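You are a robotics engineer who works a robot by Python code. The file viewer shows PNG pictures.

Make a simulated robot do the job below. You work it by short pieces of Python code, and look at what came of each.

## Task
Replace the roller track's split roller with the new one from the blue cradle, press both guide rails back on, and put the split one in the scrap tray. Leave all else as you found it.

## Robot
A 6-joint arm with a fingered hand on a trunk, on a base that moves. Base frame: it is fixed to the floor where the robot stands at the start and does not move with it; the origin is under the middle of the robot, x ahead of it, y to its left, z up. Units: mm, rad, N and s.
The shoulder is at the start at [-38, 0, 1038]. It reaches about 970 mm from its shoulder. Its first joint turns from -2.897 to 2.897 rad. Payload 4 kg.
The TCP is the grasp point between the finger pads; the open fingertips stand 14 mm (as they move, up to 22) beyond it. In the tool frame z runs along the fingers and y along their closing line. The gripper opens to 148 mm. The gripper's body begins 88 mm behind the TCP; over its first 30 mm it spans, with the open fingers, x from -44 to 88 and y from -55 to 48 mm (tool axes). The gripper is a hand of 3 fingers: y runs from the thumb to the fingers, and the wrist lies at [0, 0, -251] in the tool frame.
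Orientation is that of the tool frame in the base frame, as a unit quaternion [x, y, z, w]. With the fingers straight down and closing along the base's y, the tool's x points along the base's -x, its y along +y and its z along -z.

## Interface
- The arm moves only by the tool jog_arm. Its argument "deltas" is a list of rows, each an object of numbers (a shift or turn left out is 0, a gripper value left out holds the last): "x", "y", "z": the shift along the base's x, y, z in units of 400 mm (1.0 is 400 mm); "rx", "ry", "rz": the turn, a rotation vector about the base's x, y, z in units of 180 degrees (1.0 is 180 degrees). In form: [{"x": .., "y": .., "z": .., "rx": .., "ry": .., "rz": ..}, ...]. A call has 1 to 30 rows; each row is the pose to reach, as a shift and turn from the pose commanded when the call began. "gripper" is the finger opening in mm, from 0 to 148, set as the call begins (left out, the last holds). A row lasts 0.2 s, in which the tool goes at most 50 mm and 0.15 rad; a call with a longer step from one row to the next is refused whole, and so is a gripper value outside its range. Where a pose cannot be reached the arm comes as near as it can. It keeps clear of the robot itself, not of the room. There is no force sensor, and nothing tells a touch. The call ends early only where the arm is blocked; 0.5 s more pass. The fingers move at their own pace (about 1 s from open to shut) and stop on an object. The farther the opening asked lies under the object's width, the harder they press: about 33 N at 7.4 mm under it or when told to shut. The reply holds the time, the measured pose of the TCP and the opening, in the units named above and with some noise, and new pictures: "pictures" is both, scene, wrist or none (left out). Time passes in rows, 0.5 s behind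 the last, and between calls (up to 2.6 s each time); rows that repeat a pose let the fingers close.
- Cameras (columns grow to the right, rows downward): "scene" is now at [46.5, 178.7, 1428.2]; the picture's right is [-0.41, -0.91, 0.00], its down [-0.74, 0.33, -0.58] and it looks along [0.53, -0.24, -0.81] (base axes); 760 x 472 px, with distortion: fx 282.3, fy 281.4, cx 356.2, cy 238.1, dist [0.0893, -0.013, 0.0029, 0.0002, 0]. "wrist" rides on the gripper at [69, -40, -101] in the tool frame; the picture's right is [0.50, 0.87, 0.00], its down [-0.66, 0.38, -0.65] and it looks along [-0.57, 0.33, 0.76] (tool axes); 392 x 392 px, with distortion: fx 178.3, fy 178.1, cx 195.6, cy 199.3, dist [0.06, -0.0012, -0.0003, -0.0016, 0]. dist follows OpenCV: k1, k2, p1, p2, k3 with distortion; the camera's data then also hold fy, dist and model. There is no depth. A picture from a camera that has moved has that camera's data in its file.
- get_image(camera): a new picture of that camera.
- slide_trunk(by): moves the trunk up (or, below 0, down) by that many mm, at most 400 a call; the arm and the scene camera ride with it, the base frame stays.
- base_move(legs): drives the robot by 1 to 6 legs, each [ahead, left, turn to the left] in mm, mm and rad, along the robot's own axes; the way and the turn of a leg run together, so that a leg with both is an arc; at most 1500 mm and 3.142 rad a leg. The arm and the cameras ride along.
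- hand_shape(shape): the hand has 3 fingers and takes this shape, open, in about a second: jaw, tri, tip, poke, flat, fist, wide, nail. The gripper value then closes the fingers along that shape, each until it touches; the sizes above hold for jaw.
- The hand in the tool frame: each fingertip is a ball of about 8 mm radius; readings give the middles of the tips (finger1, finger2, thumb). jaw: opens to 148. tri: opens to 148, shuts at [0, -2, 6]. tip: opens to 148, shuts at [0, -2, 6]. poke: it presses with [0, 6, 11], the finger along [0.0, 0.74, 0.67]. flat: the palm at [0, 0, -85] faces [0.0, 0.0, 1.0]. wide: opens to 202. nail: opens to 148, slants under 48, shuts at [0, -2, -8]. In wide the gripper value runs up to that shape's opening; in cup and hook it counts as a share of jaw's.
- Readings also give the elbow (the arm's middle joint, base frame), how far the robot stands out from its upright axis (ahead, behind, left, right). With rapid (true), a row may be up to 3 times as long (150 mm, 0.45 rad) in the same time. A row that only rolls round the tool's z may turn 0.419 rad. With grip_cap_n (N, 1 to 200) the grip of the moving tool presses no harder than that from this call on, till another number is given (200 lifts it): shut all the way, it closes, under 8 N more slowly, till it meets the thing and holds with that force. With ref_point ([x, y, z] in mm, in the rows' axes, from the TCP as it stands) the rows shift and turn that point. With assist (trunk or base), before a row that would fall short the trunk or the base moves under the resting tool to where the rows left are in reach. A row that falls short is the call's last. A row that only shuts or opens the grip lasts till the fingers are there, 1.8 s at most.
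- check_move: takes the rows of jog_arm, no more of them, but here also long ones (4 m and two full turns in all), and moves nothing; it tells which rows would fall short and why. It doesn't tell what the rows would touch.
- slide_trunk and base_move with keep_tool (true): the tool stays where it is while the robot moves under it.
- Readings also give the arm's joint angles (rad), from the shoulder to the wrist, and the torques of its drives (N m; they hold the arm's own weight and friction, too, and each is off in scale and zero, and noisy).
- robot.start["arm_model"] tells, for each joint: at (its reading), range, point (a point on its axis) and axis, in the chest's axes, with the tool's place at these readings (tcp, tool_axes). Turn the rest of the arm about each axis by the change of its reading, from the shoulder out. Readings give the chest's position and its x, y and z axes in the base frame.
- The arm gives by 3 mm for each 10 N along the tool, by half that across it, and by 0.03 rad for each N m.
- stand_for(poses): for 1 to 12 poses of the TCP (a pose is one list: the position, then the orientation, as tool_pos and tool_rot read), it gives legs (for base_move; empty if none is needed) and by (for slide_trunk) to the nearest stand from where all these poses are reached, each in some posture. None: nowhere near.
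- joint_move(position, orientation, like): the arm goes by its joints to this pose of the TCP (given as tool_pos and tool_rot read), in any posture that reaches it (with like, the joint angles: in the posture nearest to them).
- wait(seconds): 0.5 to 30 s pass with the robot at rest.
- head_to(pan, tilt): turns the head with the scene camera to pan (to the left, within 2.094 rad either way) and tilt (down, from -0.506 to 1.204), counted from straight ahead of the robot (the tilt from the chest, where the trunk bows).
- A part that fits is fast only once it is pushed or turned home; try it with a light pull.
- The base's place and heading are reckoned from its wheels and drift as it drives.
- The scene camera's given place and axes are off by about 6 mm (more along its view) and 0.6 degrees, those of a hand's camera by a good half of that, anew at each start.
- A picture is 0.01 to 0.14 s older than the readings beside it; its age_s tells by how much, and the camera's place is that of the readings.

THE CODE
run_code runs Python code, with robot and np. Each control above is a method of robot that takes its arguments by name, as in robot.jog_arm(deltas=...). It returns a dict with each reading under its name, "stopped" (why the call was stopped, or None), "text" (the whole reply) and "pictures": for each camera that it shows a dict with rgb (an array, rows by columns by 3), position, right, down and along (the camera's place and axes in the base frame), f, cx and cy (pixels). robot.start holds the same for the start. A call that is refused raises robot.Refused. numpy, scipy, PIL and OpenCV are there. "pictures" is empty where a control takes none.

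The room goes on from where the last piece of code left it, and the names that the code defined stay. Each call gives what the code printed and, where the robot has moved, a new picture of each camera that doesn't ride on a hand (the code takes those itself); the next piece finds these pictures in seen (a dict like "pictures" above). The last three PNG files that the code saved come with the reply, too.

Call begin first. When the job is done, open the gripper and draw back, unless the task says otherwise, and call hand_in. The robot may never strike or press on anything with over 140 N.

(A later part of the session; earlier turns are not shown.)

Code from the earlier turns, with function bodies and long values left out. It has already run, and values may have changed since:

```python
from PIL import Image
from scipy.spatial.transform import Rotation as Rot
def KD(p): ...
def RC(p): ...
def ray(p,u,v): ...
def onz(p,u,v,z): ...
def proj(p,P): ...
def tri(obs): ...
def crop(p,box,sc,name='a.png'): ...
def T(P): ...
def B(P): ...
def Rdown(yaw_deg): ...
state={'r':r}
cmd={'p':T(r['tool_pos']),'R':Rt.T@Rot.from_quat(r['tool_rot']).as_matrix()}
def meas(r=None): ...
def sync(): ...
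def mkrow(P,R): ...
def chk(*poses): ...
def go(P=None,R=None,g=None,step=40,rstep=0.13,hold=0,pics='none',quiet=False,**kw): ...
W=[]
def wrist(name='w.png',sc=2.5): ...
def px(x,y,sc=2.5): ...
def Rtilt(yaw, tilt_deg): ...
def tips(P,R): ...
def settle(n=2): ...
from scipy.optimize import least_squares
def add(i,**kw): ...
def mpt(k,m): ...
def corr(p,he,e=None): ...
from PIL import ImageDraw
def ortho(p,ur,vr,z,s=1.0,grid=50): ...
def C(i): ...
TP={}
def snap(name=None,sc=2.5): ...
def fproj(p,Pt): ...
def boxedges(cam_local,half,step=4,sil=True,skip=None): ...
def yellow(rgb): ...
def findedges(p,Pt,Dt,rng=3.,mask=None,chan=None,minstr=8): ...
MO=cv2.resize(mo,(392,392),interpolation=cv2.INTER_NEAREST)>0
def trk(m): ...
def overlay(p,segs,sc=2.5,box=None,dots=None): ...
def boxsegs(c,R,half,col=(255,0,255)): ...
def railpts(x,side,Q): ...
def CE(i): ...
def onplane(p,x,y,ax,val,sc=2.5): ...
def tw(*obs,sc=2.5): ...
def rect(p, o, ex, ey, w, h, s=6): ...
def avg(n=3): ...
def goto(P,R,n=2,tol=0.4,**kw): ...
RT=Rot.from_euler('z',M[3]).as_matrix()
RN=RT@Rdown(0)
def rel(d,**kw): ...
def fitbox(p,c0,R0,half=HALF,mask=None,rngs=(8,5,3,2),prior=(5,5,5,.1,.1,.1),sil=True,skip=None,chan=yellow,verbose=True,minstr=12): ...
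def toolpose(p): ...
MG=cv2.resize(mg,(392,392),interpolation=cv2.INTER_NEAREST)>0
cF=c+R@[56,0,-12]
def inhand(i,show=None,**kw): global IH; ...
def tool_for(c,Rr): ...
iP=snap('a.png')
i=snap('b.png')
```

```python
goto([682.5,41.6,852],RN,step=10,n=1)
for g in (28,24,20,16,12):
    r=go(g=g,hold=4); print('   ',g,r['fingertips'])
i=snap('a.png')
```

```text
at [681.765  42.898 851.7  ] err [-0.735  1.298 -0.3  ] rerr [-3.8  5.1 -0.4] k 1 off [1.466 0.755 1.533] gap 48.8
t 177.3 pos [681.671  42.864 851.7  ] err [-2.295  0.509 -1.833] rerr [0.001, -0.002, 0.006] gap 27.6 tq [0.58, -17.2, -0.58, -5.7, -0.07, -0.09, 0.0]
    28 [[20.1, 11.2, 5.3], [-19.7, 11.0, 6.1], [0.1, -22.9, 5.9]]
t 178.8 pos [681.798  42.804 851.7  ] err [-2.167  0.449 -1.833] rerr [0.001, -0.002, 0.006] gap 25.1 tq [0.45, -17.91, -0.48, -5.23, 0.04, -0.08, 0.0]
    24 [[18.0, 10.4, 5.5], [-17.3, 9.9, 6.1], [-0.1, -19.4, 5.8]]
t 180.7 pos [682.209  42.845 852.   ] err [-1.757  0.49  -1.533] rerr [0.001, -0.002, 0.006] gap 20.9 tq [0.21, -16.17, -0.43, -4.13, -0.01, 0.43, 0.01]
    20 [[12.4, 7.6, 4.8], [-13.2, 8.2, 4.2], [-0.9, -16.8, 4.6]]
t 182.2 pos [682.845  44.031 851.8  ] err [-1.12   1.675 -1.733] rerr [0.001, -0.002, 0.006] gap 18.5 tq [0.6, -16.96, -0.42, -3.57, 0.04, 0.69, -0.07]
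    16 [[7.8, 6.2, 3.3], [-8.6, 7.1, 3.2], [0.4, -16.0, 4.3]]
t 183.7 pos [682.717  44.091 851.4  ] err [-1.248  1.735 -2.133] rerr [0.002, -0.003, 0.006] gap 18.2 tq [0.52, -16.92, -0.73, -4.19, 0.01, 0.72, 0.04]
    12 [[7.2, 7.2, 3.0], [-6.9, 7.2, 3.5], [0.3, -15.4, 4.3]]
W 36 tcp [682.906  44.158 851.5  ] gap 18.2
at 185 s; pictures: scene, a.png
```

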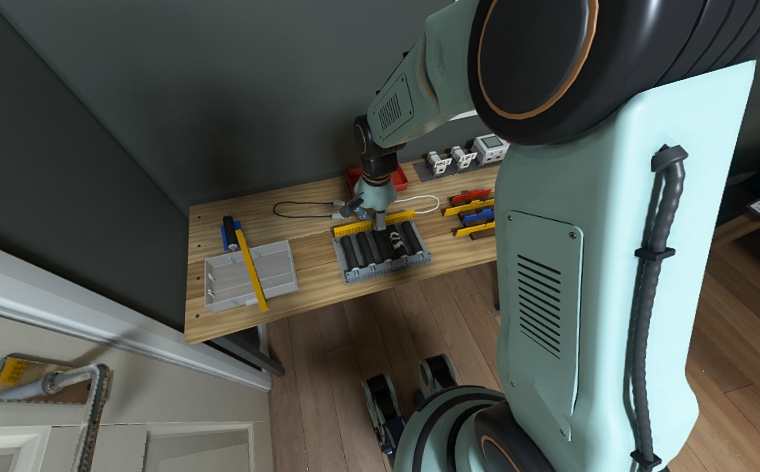

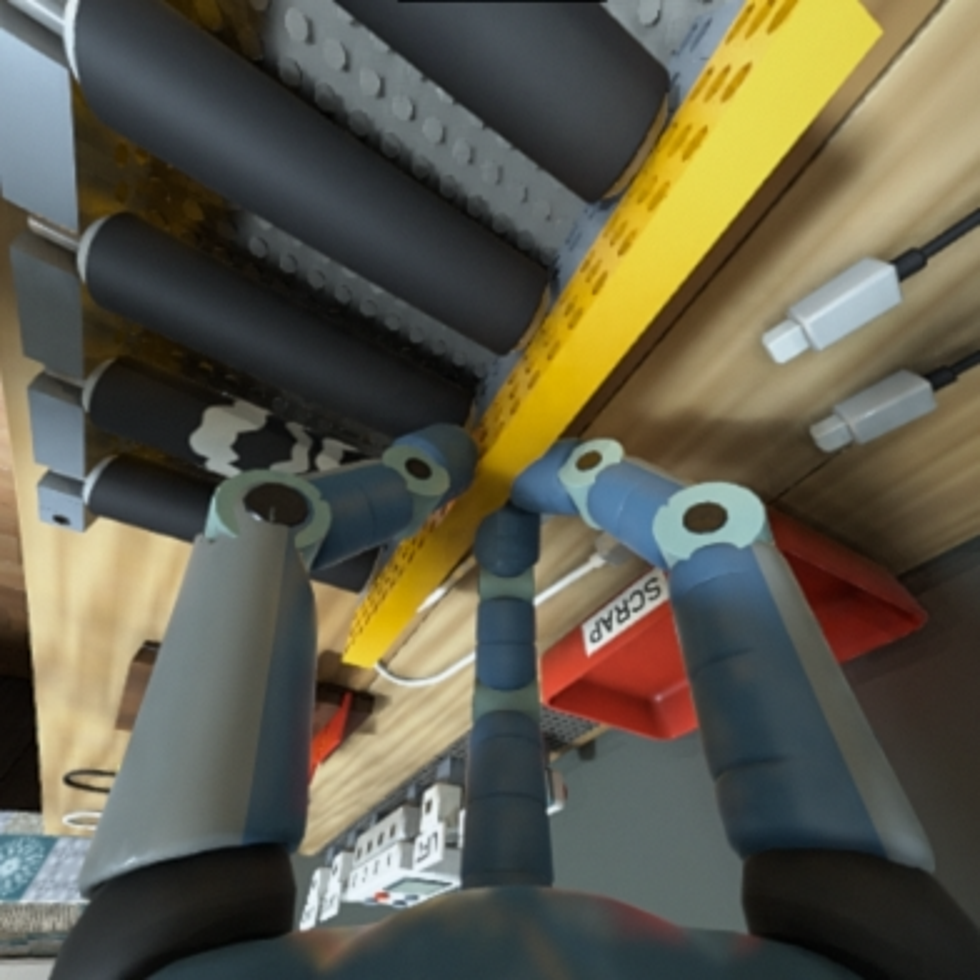

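```python
r=go(g=36,hold=5); print(r['fingertips'])
r=go(g=26,hold=3); print(r['fingertips'])
r=go(g=20,hold=5); print(r['fingertips'])
i=snap(); tp,tR=toolpose(W[i]); IH=(tR.T@(cF-tp),tR.T@RT); print(IH[0]); inhand(i)
for k in range(4):
    r=rel([0,0,3],step=1.5,hold=1); print('   ',r['fingertips']); i=snap(); inhand(i,'a.png')
```

```text
t 186.8 pos [681.851  43.248 851.3  ] err [-2.114  0.893 -2.233] rerr [0.001, -0.002, 0.006] gap 36.2 tq [0.72, -17.65, -0.65, -5.61, -0.04, -0.09, 0.0]
[[23.7, 12.9, 5.7], [-22.4, 12.7, 6.3], [-0.3, -26.0, 6.0]]
t 188.2 pos [681.757  43.214 851.3  ] err [-2.209  0.859 -2.233] rerr [0.001, -0.002, 0.006] gap 25.4 tq [0.68, -17.54, -0.65, -5.74, -0.03, -0.08, 0.01]
[[18.9, 10.8, 6.1], [-19.2, 11.2, 5.8], [0.5, -22.0, 5.8]]
t 190.3 pos [682.107  43.128 851.6  ] err [-1.859  0.772 -1.933] rerr [0.001, -0.002, 0.006] gap 21.2 tq [0.27, -16.81, -0.5, -3.74, -0.01, 0.26, 0.02]
[[13.2, 8.9, 6.1], [-14.4, 8.7, 5.4], [0.4, -17.4, 5.1]]
W 37 tcp [682.201  43.161 851.6  ] gap 20.1
[-2.117 -4.298  9.845]
box [677.514  41.013 843.167] rot(mrad) [15.8 -8.3  4.3] n 132 med 0.12
  in hand [-2.718 -5.151  8.751] [ 17.9 -15.8   4. ]
t 192.3 pos [682.491  42.947 854.9  ] err [-1.475  0.591 -1.633] rerr [0.001, -0.002, 0.006] gap 19.7 tq [0.02, -18.12, -0.52, -5.62, -0.05, 0.05, 0.02]
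    [[14.0, 8.8, 6.2], [-15.1, 8.9, 5.0], [0.3, -16.9, 6.3]]
W 38 tcp [682.679  43.014 854.9  ] gap 19.4
box [677.703  40.465 843.821] rot(mrad) [ 19.1 -13.8   4.8] n 130 med 0.11
  in hand [-2.933 -5.615 10.427] [ 21.2 -20.6   5.2]
t 194.4 pos [683.884  42.916 857.6  ] err [-0.082  0.561 -1.933] rerr [0.001, -0.002, 0.006] gap 19.0 tq [0.69, -17.68, -0.35, -5.93, -0.09, -0.22, 0.04]
    [[14.8, 7.9, 6.0], [-14.7, 8.7, 5.3], [-0.1, -17.9, 6.6]]
W 39 tcp [684.011  42.856 857.6  ] gap 20.1
box [677.123  40.445 843.742] rot(mrad) [16.5 -8.9  4.7] n 127 med 0.1
  in hand [-2.519 -6.428 13.67 ] [ 19.5 -15.7   4.6]
t 196.0 pos [682.784  41.246 861.2  ] err [-1.182 -1.11  -1.333] rerr [0.001, -0.002, 0.006] gap 20.0 tq [0.5, -18.05, -0.51, -5.67, 0.01, 0.0, 0.05]
    [[15.6, 8.5, 5.6], [-14.7, 8.7, 5.3], [0.4, -17.6, 6.2]]
W 40 tcp [682.784  41.246 861.3  ] gap 20.0
box [678.026  40.918 843.719] rot(mrad) [16.  -6.5  3.3] n 127 med 0.11
  in hand [-1.748 -5.699 17.344] [ 18.3 -13.1   4. ]
t 197.4 pos [682.269  42.973 863.7  ] err [-1.697  0.618 -1.833] rerr [0.001, -0.002, 0.006] gap 20.1 tq [0.33, -17.08, -0.48, -5.84, 0.02, 0.0, -0.02]
    [[15.2, 8.0, 5.4], [-14.7, 8.7, 5.3], [0.4, -17.6, 6.2]]
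W 41 tcp [682.363  43.007 863.7  ] gap 18.1
box [677.763  41.186 844.519] rot(mrad) [19.1 -6.8  4.3] n 134 med 0.11
  in hand [-1.802 -5.614 19.259] [ 20.9 -14.9   4.5]
at 198 s; pictures: scene, a.png
```

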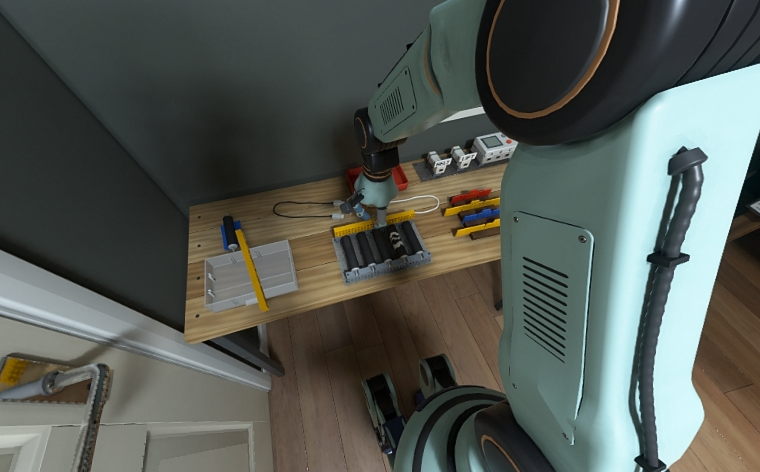

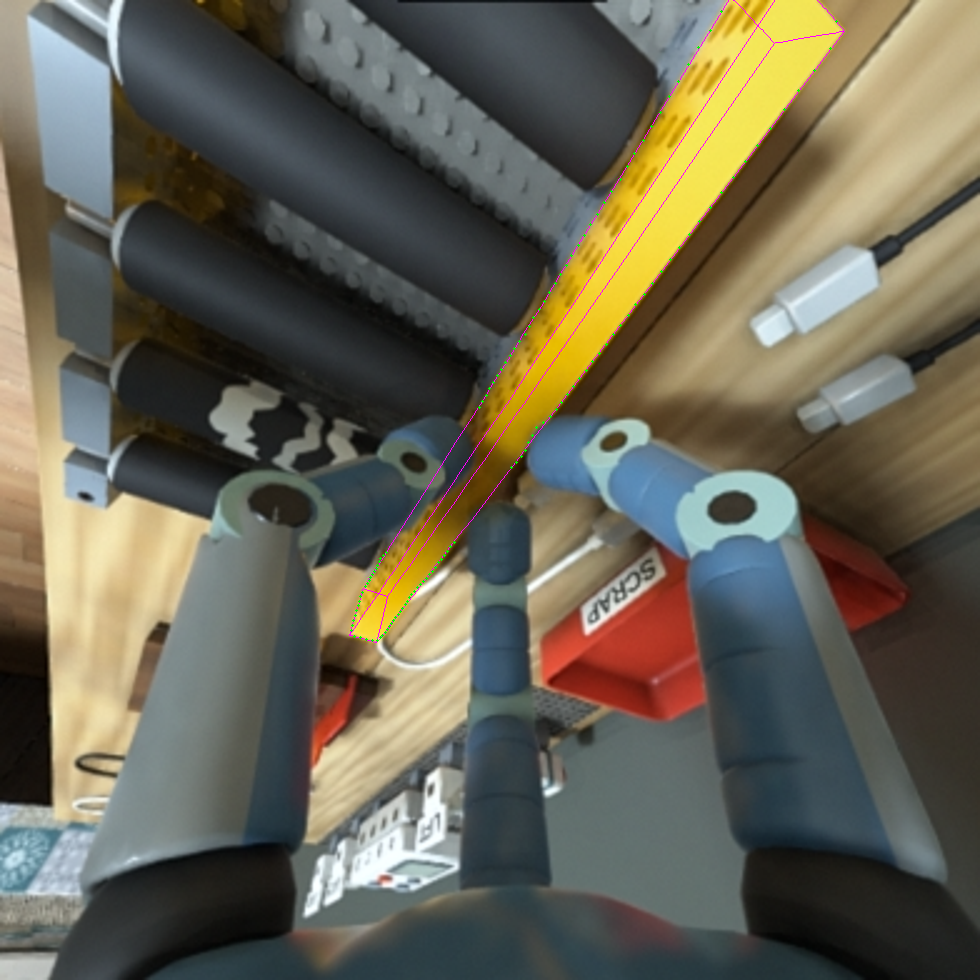

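```python
go(g=40,hold=3,quiet=True)
goto([683.5,41.6,850.5],RN,step=5,n=1)
r=go(g=26,hold=3,quiet=True)
r=go(g=14,hold=4); print(r['fingertips'])
i=snap(); tp,tR=toolpose(W[i]); IH=(tR.T@(cF-tp),tR.T@RT); print(IH[0]); inhand(i)
for k in range(3):
    r=rel([0,0,3],step=1.5,hold=0); print('   ',r['fingertips']); i=snap(); inhand(i,'a.png')
```

```text
at [682.573  42.126 851.1  ] err [-0.927  0.526  0.6  ] rerr [-1.   5.6 -0.4] k 1 off [ 1.041 -0.075  1.623] gap 38.6
t 206.8 pos [683.732  41.268 849.9  ] err [-0.809 -0.257 -2.223] rerr [0.003, 0.004, 0.006] gap 19.4 tq [0.29, -18.83, -0.57, -5.17, -0.04, 0.25, 0.08]
[[6.0, 6.7, 2.2], [-5.7, 7.0, 1.5], [0.3, -16.2, 4.1]]
W 42 tcp [684.142  41.309 850.1  ] gap 19.0
[-2.517 -6.094  7.271]
box [677.969  42.033 843.794] rot(mrad) [ 14.8 -12.4   4.8] n 131 med 0.12
  in hand [-2.101 -6.489  5.543] [ 17.3 -17.4   3.5]
t 208.8 pos [683.725  41.584 852.2  ] err [-0.817  0.059 -2.923] rerr [0.002, -0.001, 0.007] gap 19.8 tq [-0.56, -17.57, -0.31, -3.85, 0.0, 0.56, 0.0]
    [[5.9, 6.0, 2.0], [-7.1, 6.1, 1.4], [-0.2, -16.9, 4.5]]
W 43 tcp [683.631  41.55  852.2  ] gap 19.8
box [677.848  42.21  848.645] rot(mrad) [  9.2 -23.4   5.3] n 128 med 0.12
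  in hand [-0.934 -7.317  4.585] [ 13.8 -24.    4.5]
t 210.4 pos [682.875  42.766 856.6  ] err [-1.667  1.241 -1.523] rerr [0.002, 0.002, 0.007] gap 20.2 tq [0.76, -18.06, -0.68, -5.29, 0.01, 0.0, -0.03]
    [[6.5, 4.5, 2.3], [-6.9, 5.5, 2.6], [-0.2, -16.9, 4.5]]
W 44 tcp [682.875  42.766 856.6  ] gap 20.2
box [676.221  45.303 851.013] rot(mrad) [ 5.9 -9.9 -5.2] n 129 med 0.12
  in hand [ 1.014 -7.972  3.57 ] [  8.5 -13.4  -4.6]
t 211.8 pos [684.919  43.288 858.6  ] err [ 0.377  1.763 -2.523] rerr [0.002, 0.002, 0.007] gap 20.3 tq [0.43, -17.54, 0.01, -5.7, -0.02, 0.02, 0.06]
    [[6.5, 4.5, 2.3], [-6.9, 5.5, 2.6], [-0.2, -16.9, 4.5]]
W 45 tcp [684.919  43.288 858.5  ] gap 20.3
box [676.064  44.339 855.601] rot(mrad) [ 6.7 -7.1 -1.8] n 128 med 0.12
  in hand [ 1.412 -7.996  3.315] [  9.5 -10.2  -2.2]
at 213 s; pictures: scene, a.png
```

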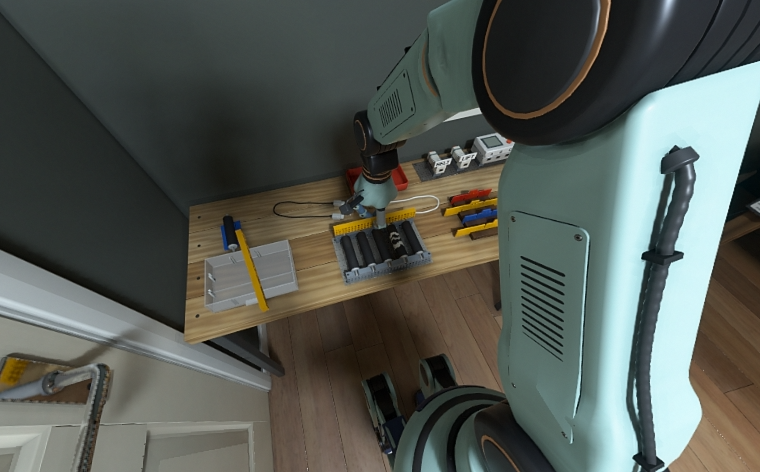

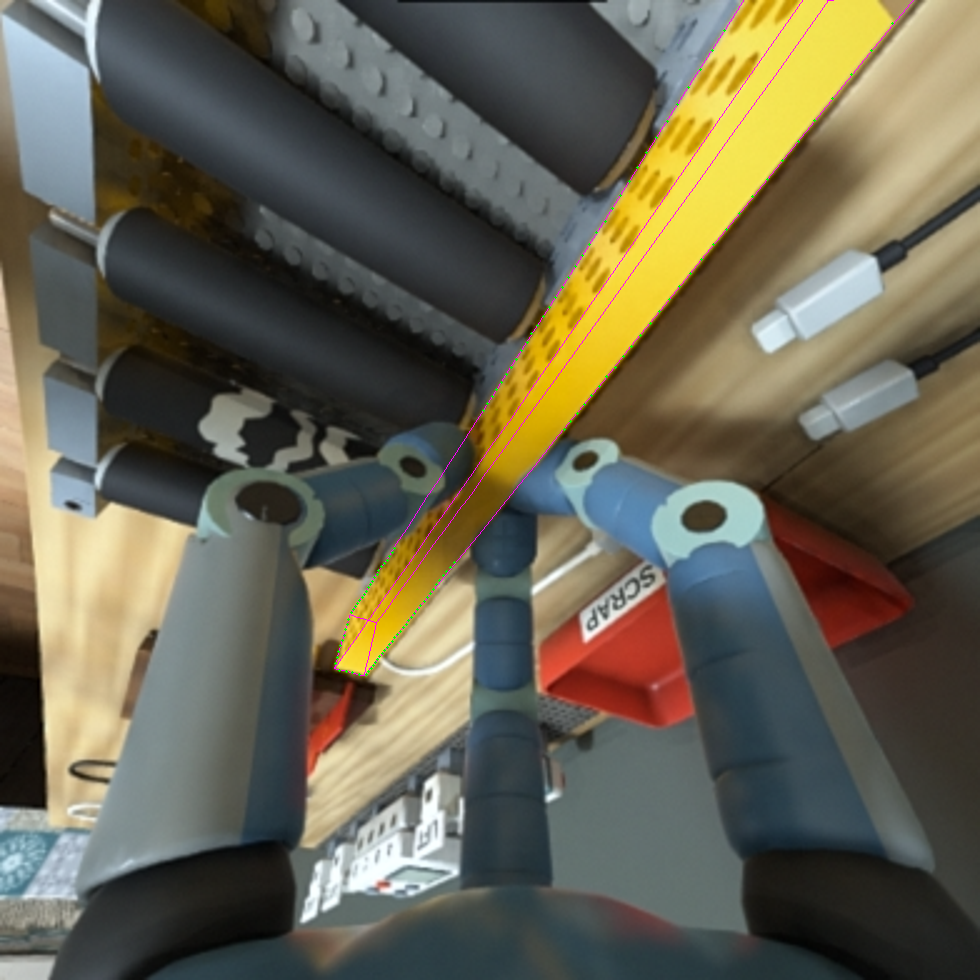

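```python
rel([0,0,25],step=5,quiet=True); rel([0,0,50],step=15,quiet=True)
IH=(np.array([-2.1,-7.5,5.5]),IH[1])
i=snap(); inhand(i)
P,R=tool_for([632,285,880],Rot.from_euler('z',1.66).as_matrix())
go(P+[0,0,45],R,step=25,rstep=0.09); i=snap(); inhand(i)
P,R=tool_for([632,285,880],Rot.from_euler('z',1.66).as_matrix())
goto(P,R,step=10,n=1)
i=snap(); inhand(i,'a.png')
```

```text
W 46 tcp [682.706  43.236 935.9  ] gap 20.3
box [676.11   42.576 928.908] rot(mrad) [-2.2 27.2 -8.1] n 129 med 0.13
  in hand [ 0.029 -7.442  5.442] [-0.6 21.8 -8.3]
t 219.9 pos [630.275 292.917 928.   ] err [-1.044  0.628 -2.604] rerr [0.002, 0.003, 0.003] gap 21.1 tq [-0.25, -18.01, 0.02, -6.47, 0.01, -0.14, 0.0]
W 47 tcp [630.35  292.413 928.2  ] gap 21.1
box [629.741 286.347 922.609] rot(mrad) [ -17.     3.1 1660.4] n 106 med 0.12
  in hand [ 1.018 -7.001  5.561] [-10.4  36.4  -8.3]
at [632.207 292.124 885.   ] err [-0.202  0.258 -0.802] rerr [-0.4  4.3  0.8] k 1 off [ 1.311 -0.419  2.66 ] gap 21.0
W 48 tcp [632.16  292.107 885.   ] gap 21.0
box [633.538 285.737 878.984] rot(mrad) [   2.7    3.2 1658.7] n 105 med 0.12
  in hand [ 0.906 -6.96   5.687] [-11.8  34.2  -8.4]
at 225 s; pictures: scene, a.png
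```

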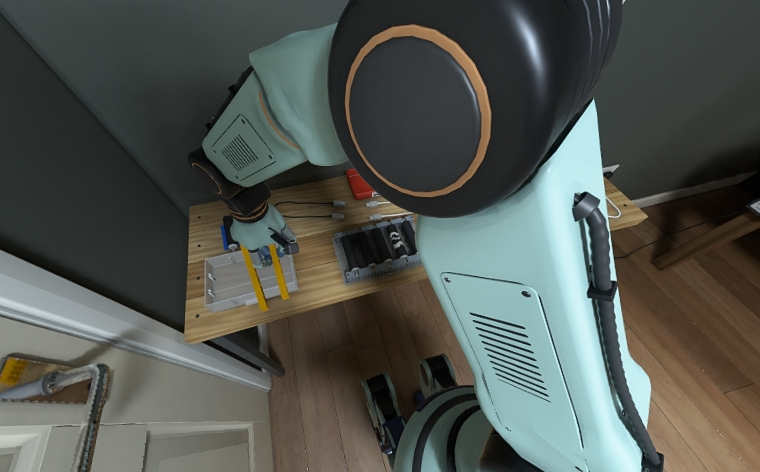

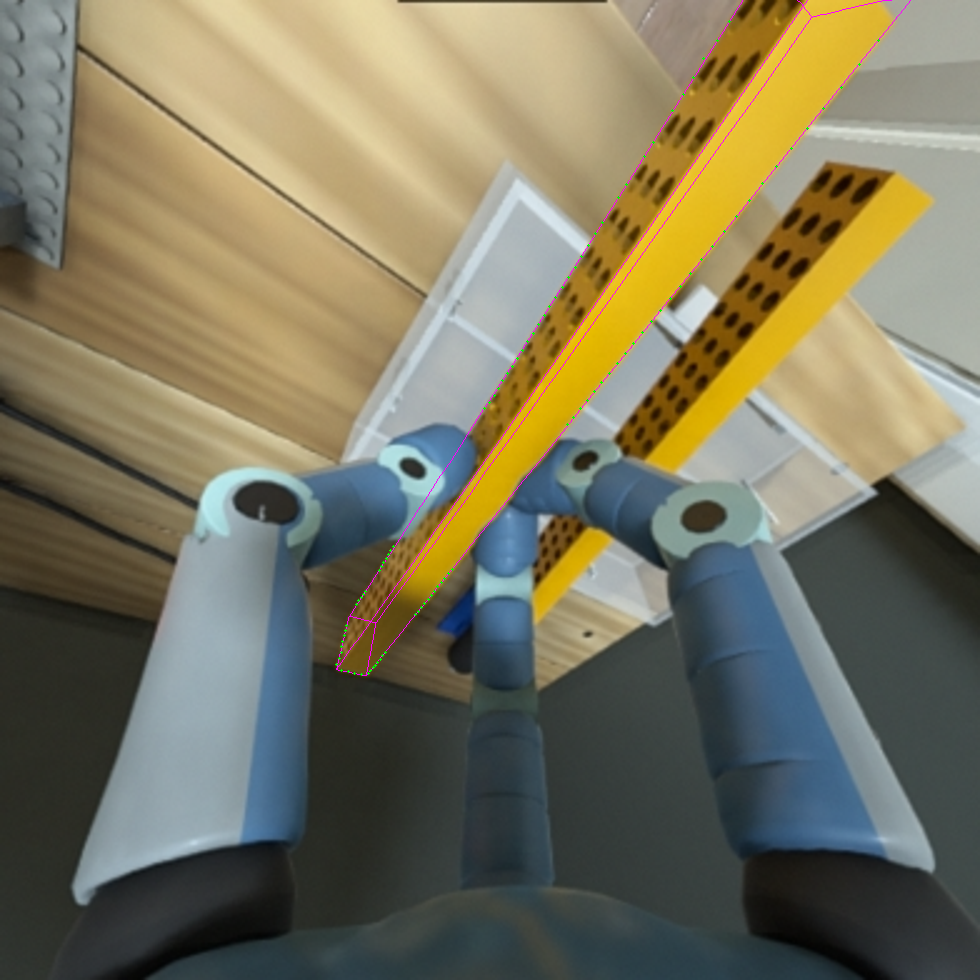

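```python
rel([0,0,-18],step=3,hold=1)
for k in range(4):
    rel([0,0,-1.5],step=1,hold=1); i=snap('a.png'); inhand(i)
```

```text
t 226.2 pos [631.837 292.416 868.8  ] err [-1.884  0.968 -1.663] rerr [0.003, 0.006, 0.008] gap 21.0 tq [-1.54, -19.15, -0.5, -5.58, -0.01, -0.2, 0.0]
t 226.8 pos [633.067 292.539 867.6  ] err [-0.653  1.091 -1.363] rerr [0.003, 0.006, 0.008] gap 21.0 tq [-1.32, -18.67, -0.43, -5.45, -0.08, -0.16, 0.04]
W 49 tcp [633.067 292.539 867.6  ] gap 21.0
box [630.659 286.585 862.231] rot(mrad) [  20.5   -7.6 1659.7] n 98 med 0.12
  in hand [ 3.162 -7.527  4.219] [-8.  14.7 -6.7]
t 228.2 pos [633.316 292.735 866.4  ] err [-0.405  1.287 -1.063] rerr [0.003, 0.006, 0.008] gap 21.0 tq [-1.3, -19.05, -0.67, -5.68, -0.07, -0.09, 0.06]
W 50 tcp [633.35  292.641 866.4  ] gap 21.0
box [631.217 285.015 861.983] rot(mrad) [  27.4   -8.3 1658.3] n 95 med 0.13
  in hand [ 3.415 -7.646  3.857] [-5.7  9.  -7.2]
t 229.6 pos [632.228 291.919 865.3  ] err [-1.493  0.471 -0.663] rerr [0.003, 0.006, 0.008] gap 21.0 tq [-1.03, -18.88, -0.79, -6.0, 0.0, -0.07, -0.03]
W 51 tcp [632.134 291.885 865.3  ] gap 21.0
box [629.745 286.002 859.725] rot(mrad) [  20.1   -9.2 1659.1] n 109 med 0.13
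  in hand [ 4.086 -7.648  3.941] [-9.5 14.3 -9.1]
t 231.0 pos [632.932 292.915 862.7  ] err [-0.789  1.468 -1.763] rerr [0.003, 0.006, 0.008] gap 21.0 tq [-1.39, -19.13, -0.12, -5.34, -0.03, -0.14, 0.01]
W 52 tcp [632.932 292.915 862.7  ] gap 21.0
box [631.305 286.133 858.526] rot(mrad) [  12.7  -15.3 1659. ] n 111 med 0.12
  in hand [ 3.44  -7.517  4.206] [-16.5  15.1  -7.7]
at 232 s; pictures: scene, a.png
```

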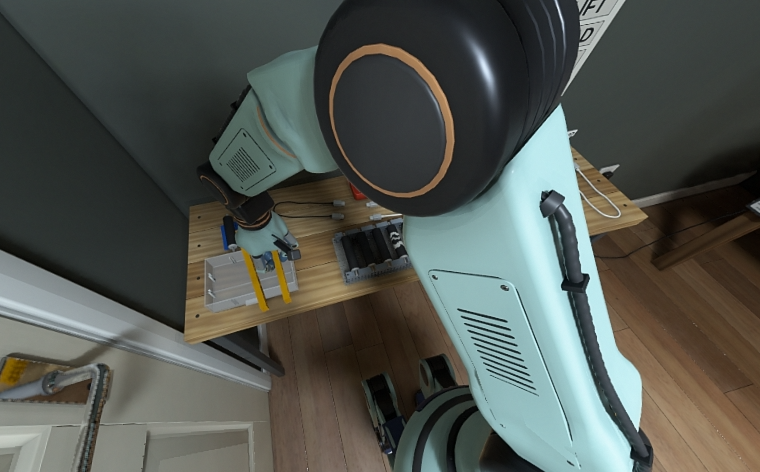

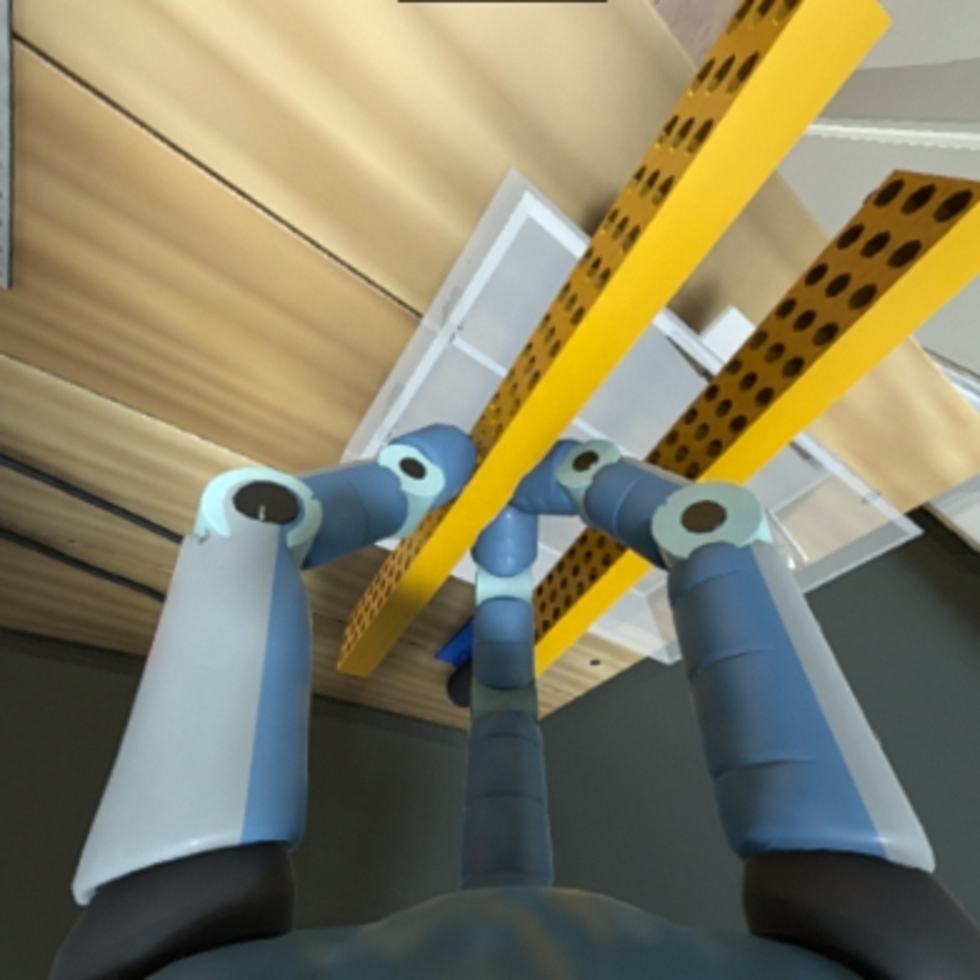

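```python
r=rel([0,0,-1.5],step=1,hold=2)
r=go(g=48,hold=5); print(r['fingertips']); i=snap('a.png')
```

```text
t 232.7 pos [632.356 291.858 864.2  ] err [-1.365  0.411  1.237] rerr [0.003, 0.006, 0.008] gap 21.1 tq [-0.35, -15.88, -0.47, -4.42, -0.25, 0.14, -0.03]
t 234.9 pos [630.737 290.745 860.5  ] err [-2.984 -0.702 -2.463] rerr [0.001, 0.008, 0.01] gap 49.8 tq [-1.01, -18.58, -0.4, -5.97, -0.01, -0.1, -0.05]
[[27.5, 15.3, 5.0], [-27.2, 15.7, 4.5], [0.9, -32.0, 5.7]]
W 53 tcp [630.737 290.745 860.5  ] gap 49.8
at 236 s; pictures: scene, a.png
```

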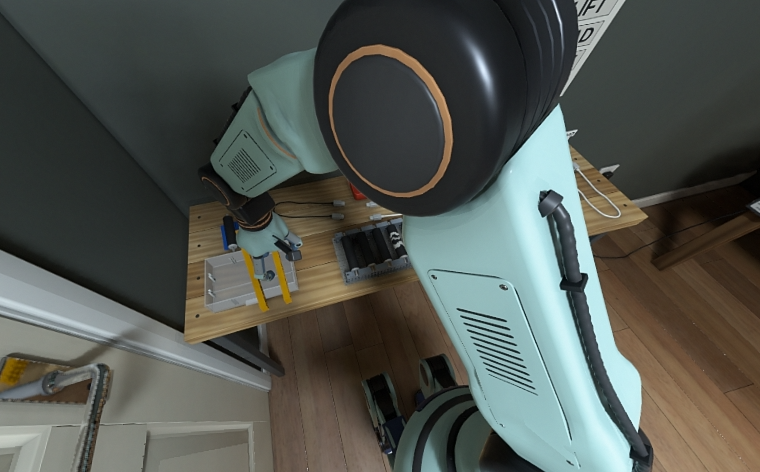

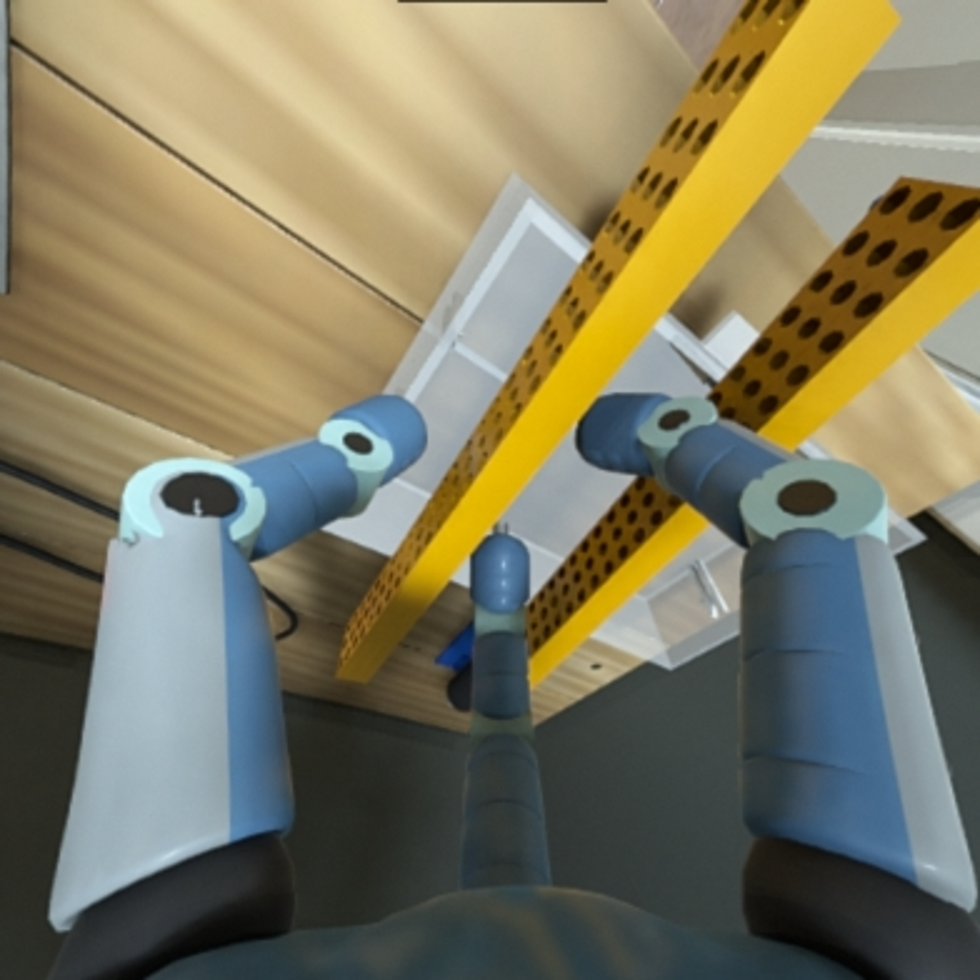

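```python
rel([0,0,60],step=10,quiet=True)
go([640,150,930],Rdown(80),g=148,quiet=True)
go([640,42,890],Rdown(60),hold=3,quiet=True); iA=snap('a.png')
go([622,-20,885],Rdown(140),hold=3,quiet=True); iB=snap('b.png')
go([622,80,885],Rdown(-30),hold=3,quiet=True); iC=snap('c.png')
```

```text
W 54 tcp [639.522  42.169 886.9  ] gap 147.5
W 55 tcp [620.49 -18.12 885.  ] gap 147.5
W 56 tcp [619.77   80.869 882.8  ] gap 147.5
at 250 s; pictures: scene, a.png, b.png, c.png
```

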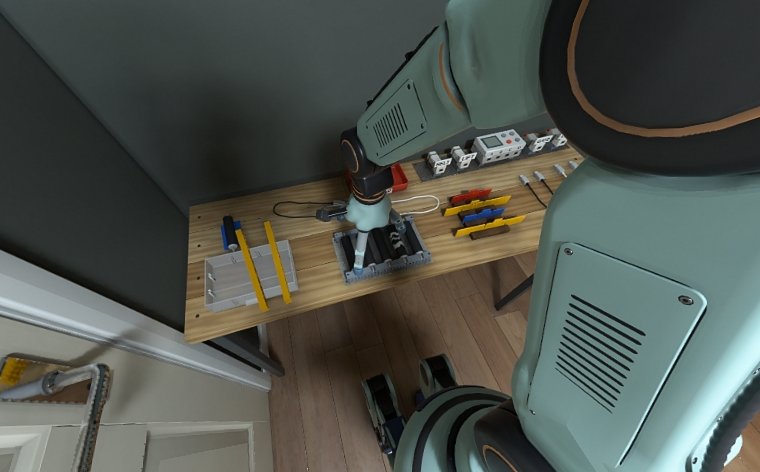

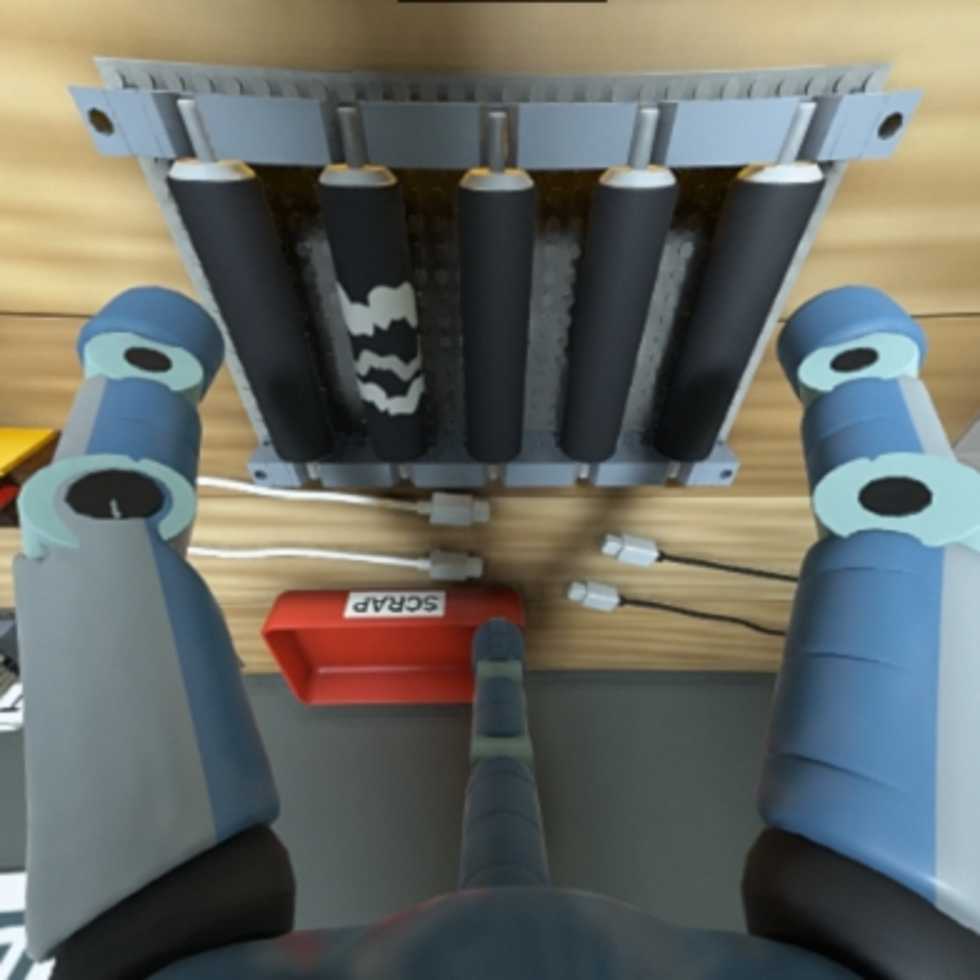

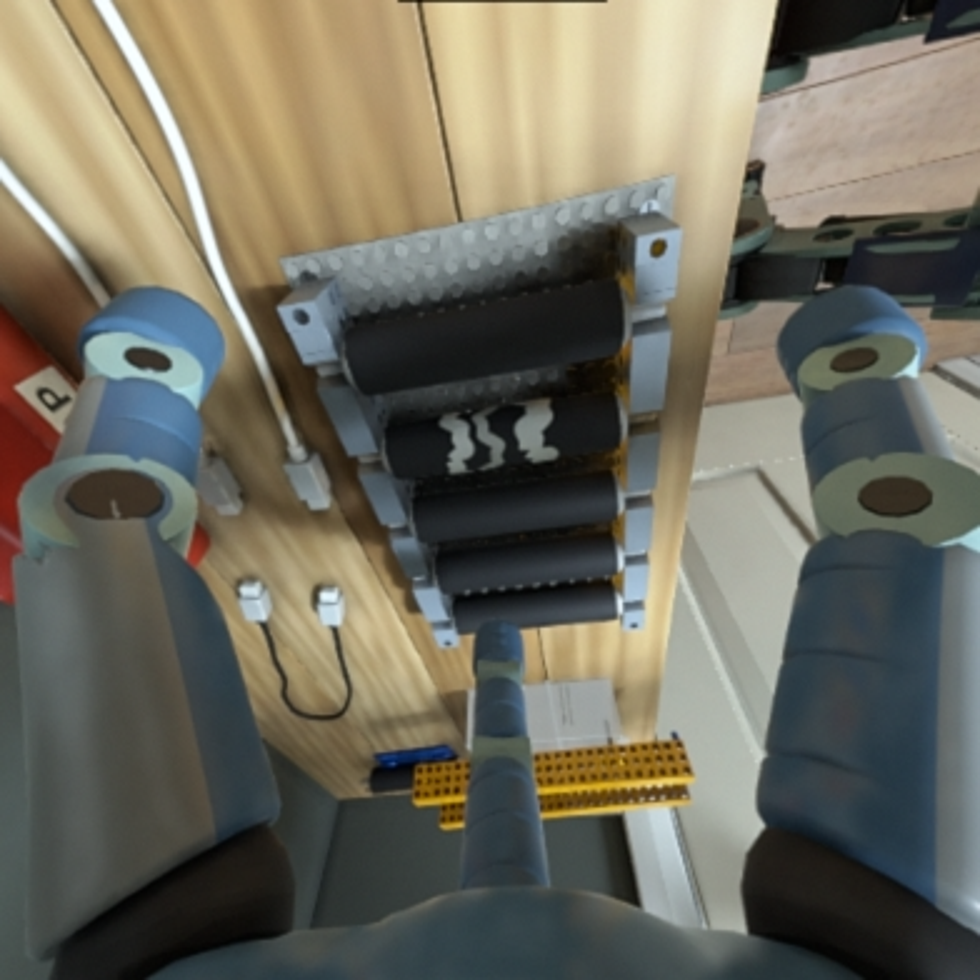

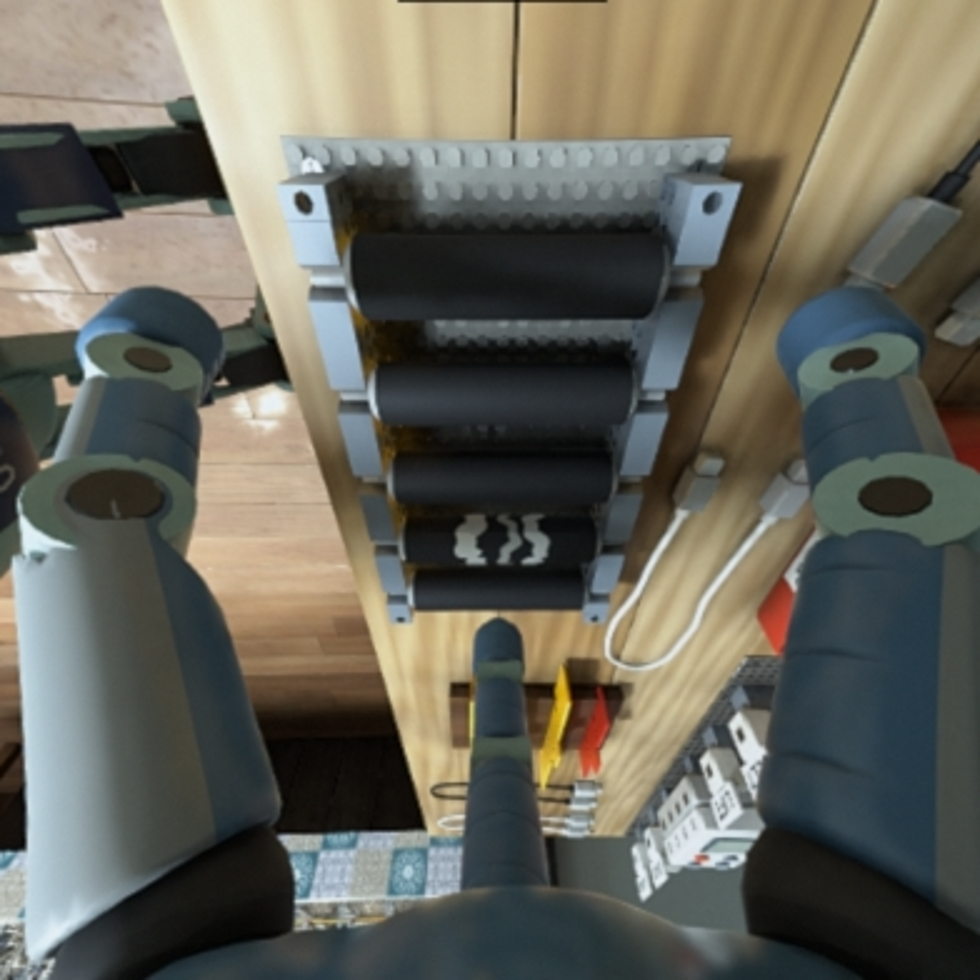

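```python
HOL={}
for k,o in dict(NR=[(54,100,122),(55,658,248),(56,400,618)],NL=[(54,891,125),(55,634,624),(56,304,203)],FR=[(54,259,474),(55,301,317),(56,596,619)],FL=[(54,725,474),(55,446,640),(56,713,203)]).items():
    HOL[k],e=tw(*o); print(k,HOL[k],e)
print(np.mean(list(HOL.values()),0))
def tang(i,x,y):
    o,d=ray(CE(i),*px(x,y)); o,d=T(o),T(d); n=np.array([-d[2],d[1]]); n/=np.linalg.norm(n); return n,n@o[1:]
for name,L in dict(r1=[(56,510,233),(56,510,319),(54,738,195),(54,820,195)],r2=[(56,510,363),(56,510,424),(54,597,195),(54,677,195),(55,540,588)],r3=[(54,458,195),(54,535,195),(56,510,503),(55,520,535)],r5=[(54,168,195),(54,263,195),(55,490,301),(55,500,378),(56,500,610)]).items():
    ls=[tang(*l) for l in L]; v0={'r1':121.5,'r2':81.5,'r3':41.5,'r5':-38.5}[name]
    s=least_squares(lambda x:[abs(n@x[:2]-c)-x[2] for n,c in ls],[v0,823,12]); print(name,s.x,s.fun)
print([onplane(CE(54),x,y,2,825) for x,y in [(346,108),(497,112),(648,109),(405,477),(493,478),(583,477)]])
print('tray',tw((54,262,630),(6,260,523),(1,634,517)),tw((54,305,705),(6,305,617),(1,748,597)),tw((6,522,520),(2,540,600)),tw((6,517,612),(2,533,673)))
```

```text
NR [566.444 -58.666 829.465] [1.1, 1.0, 1.4]
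NL [566.136 141.696 829.632] [0.2, 0.7, 0.8]
FR [678.645 -58.887 830.426] [0.8, 1.0, 0.7]
FL [679.674 141.829 828.223] [0.5, 1.0, 1.2]
[622.725  41.493 829.436]
r1 [122.536 824.491  11.095] [ 0.774  0.78  -0.74  -0.814]
r2 [ 82.207 825.595  11.501] [ 0.19  -0.915  0.607 -1.26   1.379]
r3 [ 41.371 826.082  11.138] [ 0.877 -0.833 -1.205  1.161]
r5 [-38.773 824.914  11.859] [ 0.955 -0.891  0.272  1.175 -1.51 ]
[array([561.735,   0.992, 825.   ]), array([561.826,  40.429, 825.   ]), array([561.459,  80.092, 825.   ]), array([684.075,   0.672, 825.   ]), array([684.651,  40.52 , 825.   ]), array([684.134,  81.475, 825.   ])]
tray (array([757.563, -71.096, 857.782]), [3.1, 9.0, 7.9]) (array([881.621, -92.044, 835.986]), [1.2, 2.1, 2.9]) (array([806.31 ,  62.949, 817.73 ]), [1.5, 1.5]) (array([891.809,  62.608, 828.533]), [1.3, 1.3])
at 250 s; pictures: none, as the robot has not moved
```

```python
def toolray(i,x,y,sc=2.5):
    tp,tR=toolpose(W[i]); o,d=ray(C(i),*px(x,y,sc)); return tR.T@(T(o)-tp),tR.T@T(d)
for i,pp in [(16,[(352,440),(196,494)]),(56,[(148,358),(113,493)]),(41,[(412,462),(280,505)])]:
    print(i,TP[i]['fingertips'])
    for x,y in pp:
        o,d=toolray(i,x,y); print('   ',o+d*(10-o[0])/d[0])
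# thumb outline on the plane x=0
def thumbview(i):
    tp,tR=toolpose(W[i]); im=Image.fromarray(rect(C(i),tp+tR@[0,-90,-60],tR[:,1],tR[:,2],100,85,8)); d=ImageDraw.Draw(im)
    t=TP[i]['fingertips'][2]; cx,cy=(t[1]+90)*8,(t[2]+60)*8; d.ellipse([cx-64,cy-64,cx+64,cy+64],outline=(255,0,255)); return np.array(im)
Image.fromarray(np.hstack([thumbview(16),thumbview(41)])).save('a.png')
```

```text
16 [[28.2, 15.7, 5.9], [-28.2, 17.3, 6.6], [0.8, -32.3, 5.6]]
    [ 10.    -43.291 -17.027]
    [ 10.    -60.484 -44.595]
56 [[71.2, 40.8, 6.2], [-70.9, 41.0, 6.5], [-0.1, -83.4, 5.3]]
    [ 10.    -79.246 -18.551]
    [ 10.    -68.347 -48.969]
41 [[14.9, 8.5, 5.8], [-15.8, 9.4, 6.0], [0.4, -17.6, 6.2]]
    [ 10.    -29.86  -15.729]
    [ 10.    -49.733 -41.133]
at 250 s; pictures: a.png
```

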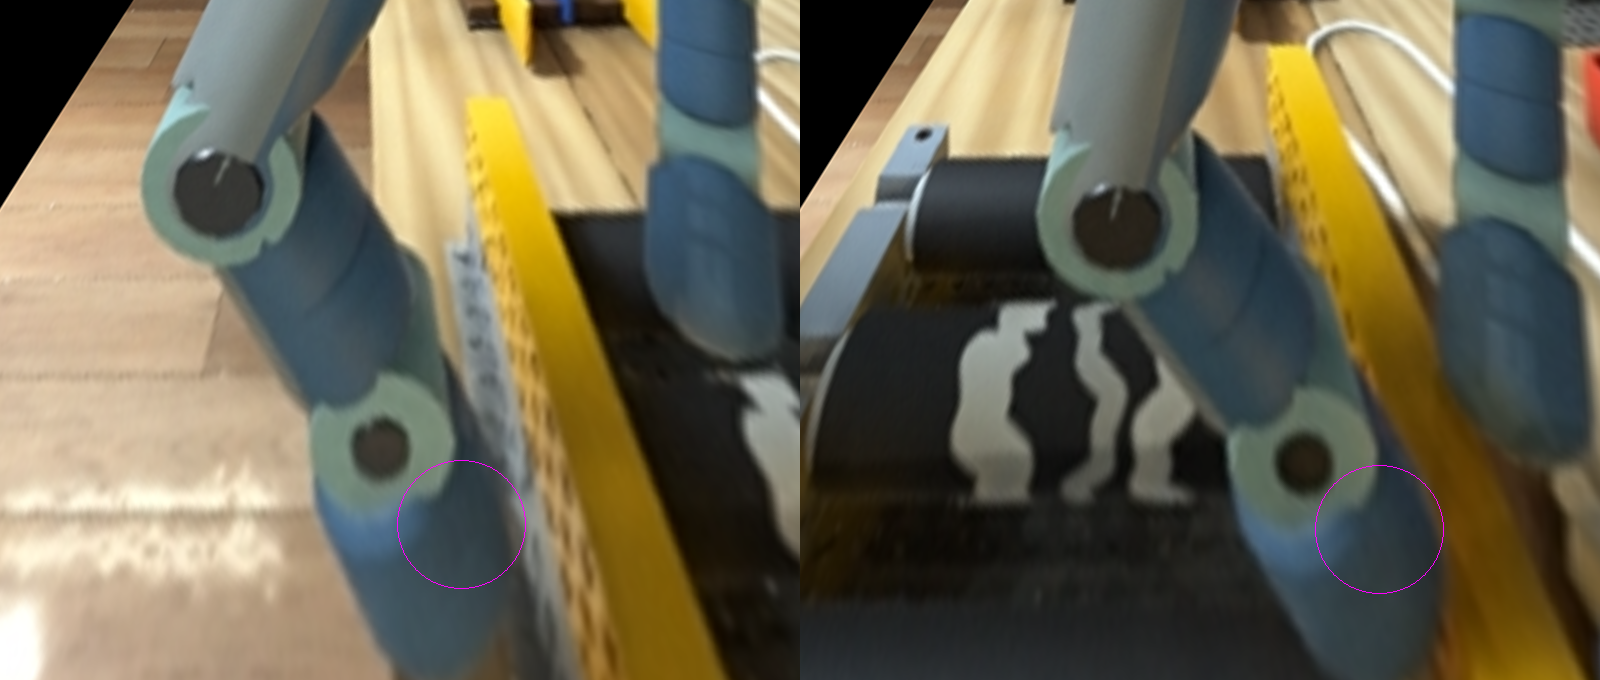

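```python
RR90=RT@Rdown(90)
go([622.6,8.4,885],RR90,g=39,hold=2,quiet=True)
goto([622.6,8.4,856],RR90,step=10,n=2); print(state['r']['fingertips'])
i=snap()
def cylsegs(c,ax,r=12,h=47,col=(255,0,255)):
    ax=np.array(ax,float); a=np.cross(ax,[0,0,1.]);a/=np.linalg.norm(a); b=np.cross(ax,a); S=[(c-ax*61,c+ax*61,col)]
    t=np.linspace(0,2*np.pi,17)
    for s in(-h,h):
        q=[c+ax*s+r*(np.cos(k)*a+np.sin(k)*b) for k in t]; S+=[(q[k],q[k+1],col) for k in range(16)]
    return S
S=sum([cylsegs(np.array([622.6,v,824.5]),RT[:,0]) for v in(-38.5,1.5,41.5,81.5)],[])
overlay(C(i),S).save('a.png')
```

```text
at [621.664   7.592 857.   ] err [-0.936 -0.808  1.   ] rerr [ 2.3 -1.6 -0.4] k 2 off [ 1.529 -0.735  1.895] gap 39.0
[[24.0, 13.5, 5.6], [-23.0, 14.2, 6.4], [0.2, -28.2, 5.5]]
W 57 tcp [621.664   7.592 857.   ] gap 39.0
at 259 s; pictures: scene, a.png
```

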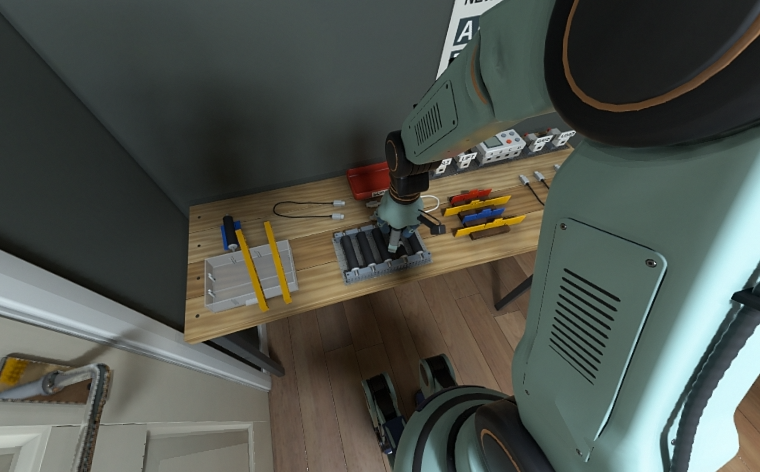

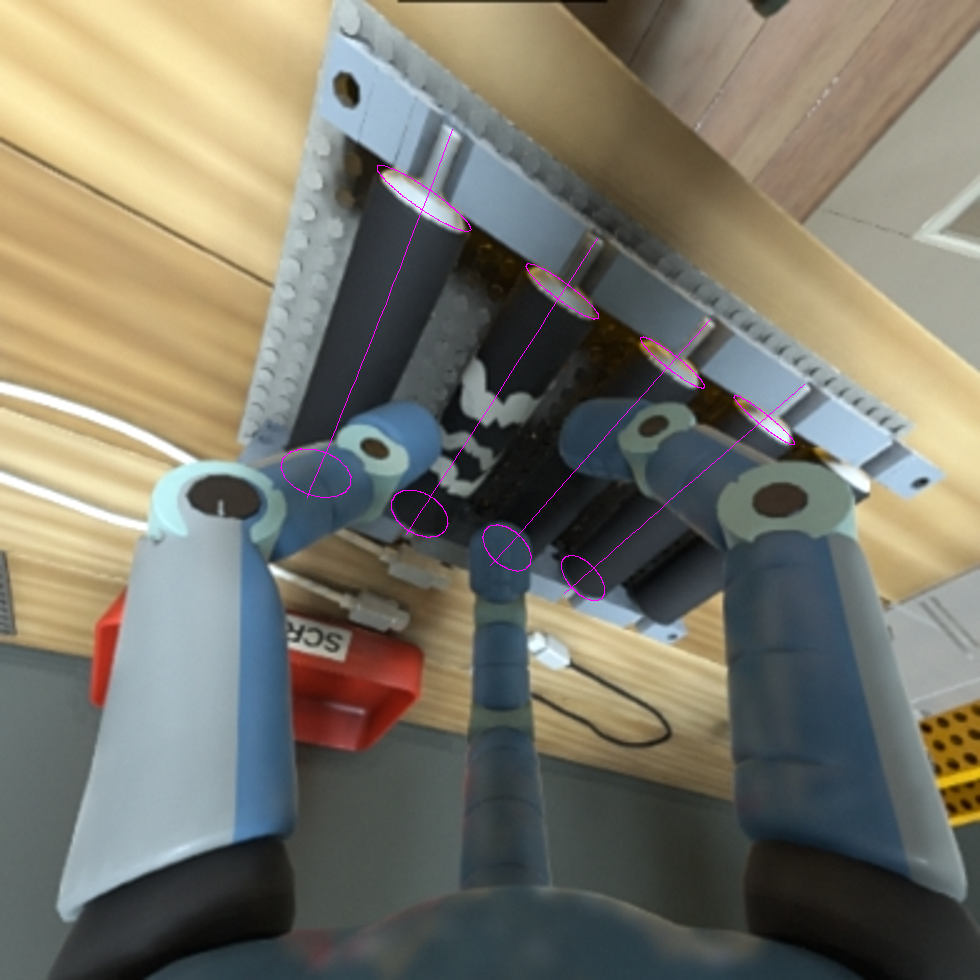

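```python
rel([0.6,0.6,-13],step=4,hold=1)
for k in range(4):
    r=rel([0,0,-2.2],step=1.1,hold=1); print('   ',r['fingertips'])
i=snap('a.png')
```

```text
t 260.0 pos [624.028   9.292 842.7  ] err [-0.701  1.027 -2.195] rerr [0.004, -0.001, 0.002] gap 39.0 tq [0.41, -15.44, -0.21, -4.57, -0.02, -0.2, 0.02]
t 260.9 pos [624.619   9.717 841.2  ] err [-0.11   1.451 -1.495] rerr [0.004, -0.001, 0.002] gap 39.0 tq [0.87, -15.21, -0.54, -5.01, -0.03, -0.06, -0.03]
    [[24.0, 13.5, 5.6], [-23.0, 14.2, 6.4], [0.2, -28.2, 5.5]]
t 261.8 pos [624.152   8.061 838.8  ] err [-0.577 -0.204 -1.695] rerr [0.004, -0.001, 0.002] gap 39.0 tq [1.16, -15.36, -0.46, -4.58, -0.06, -0.12, -0.05]
    [[24.0, 13.5, 5.6], [-23.0, 14.2, 6.4], [0.2, -28.2, 5.5]]
t 262.7 pos [623.434  10.353 837.3  ] err [-1.295  2.088 -0.995] rerr [0.004, -0.001, 0.002] gap 39.0 tq [-0.19, -15.66, -0.27, -4.68, 0.06, -0.15, 0.03]
    [[24.2, 13.9, 5.4], [-24.4, 13.3, 5.5], [0.2, -28.2, 5.5]]
t 264.0 pos [623.162   8.449 836.1  ] err [-1.567  0.184  0.005] rerr [0.006, -0.002, 0.004] gap 39.5 tq [-0.07, -15.0, -0.54, -4.28, 0.2, -0.27, 0.02]
    [[24.2, 13.9, 5.4], [-24.4, 13.3, 5.5], [0.2, -28.2, 5.5]]
W 58 tcp [623.169   8.133 836.2  ] gap 39.5
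at 265 s; pictures: scene, a.png
```

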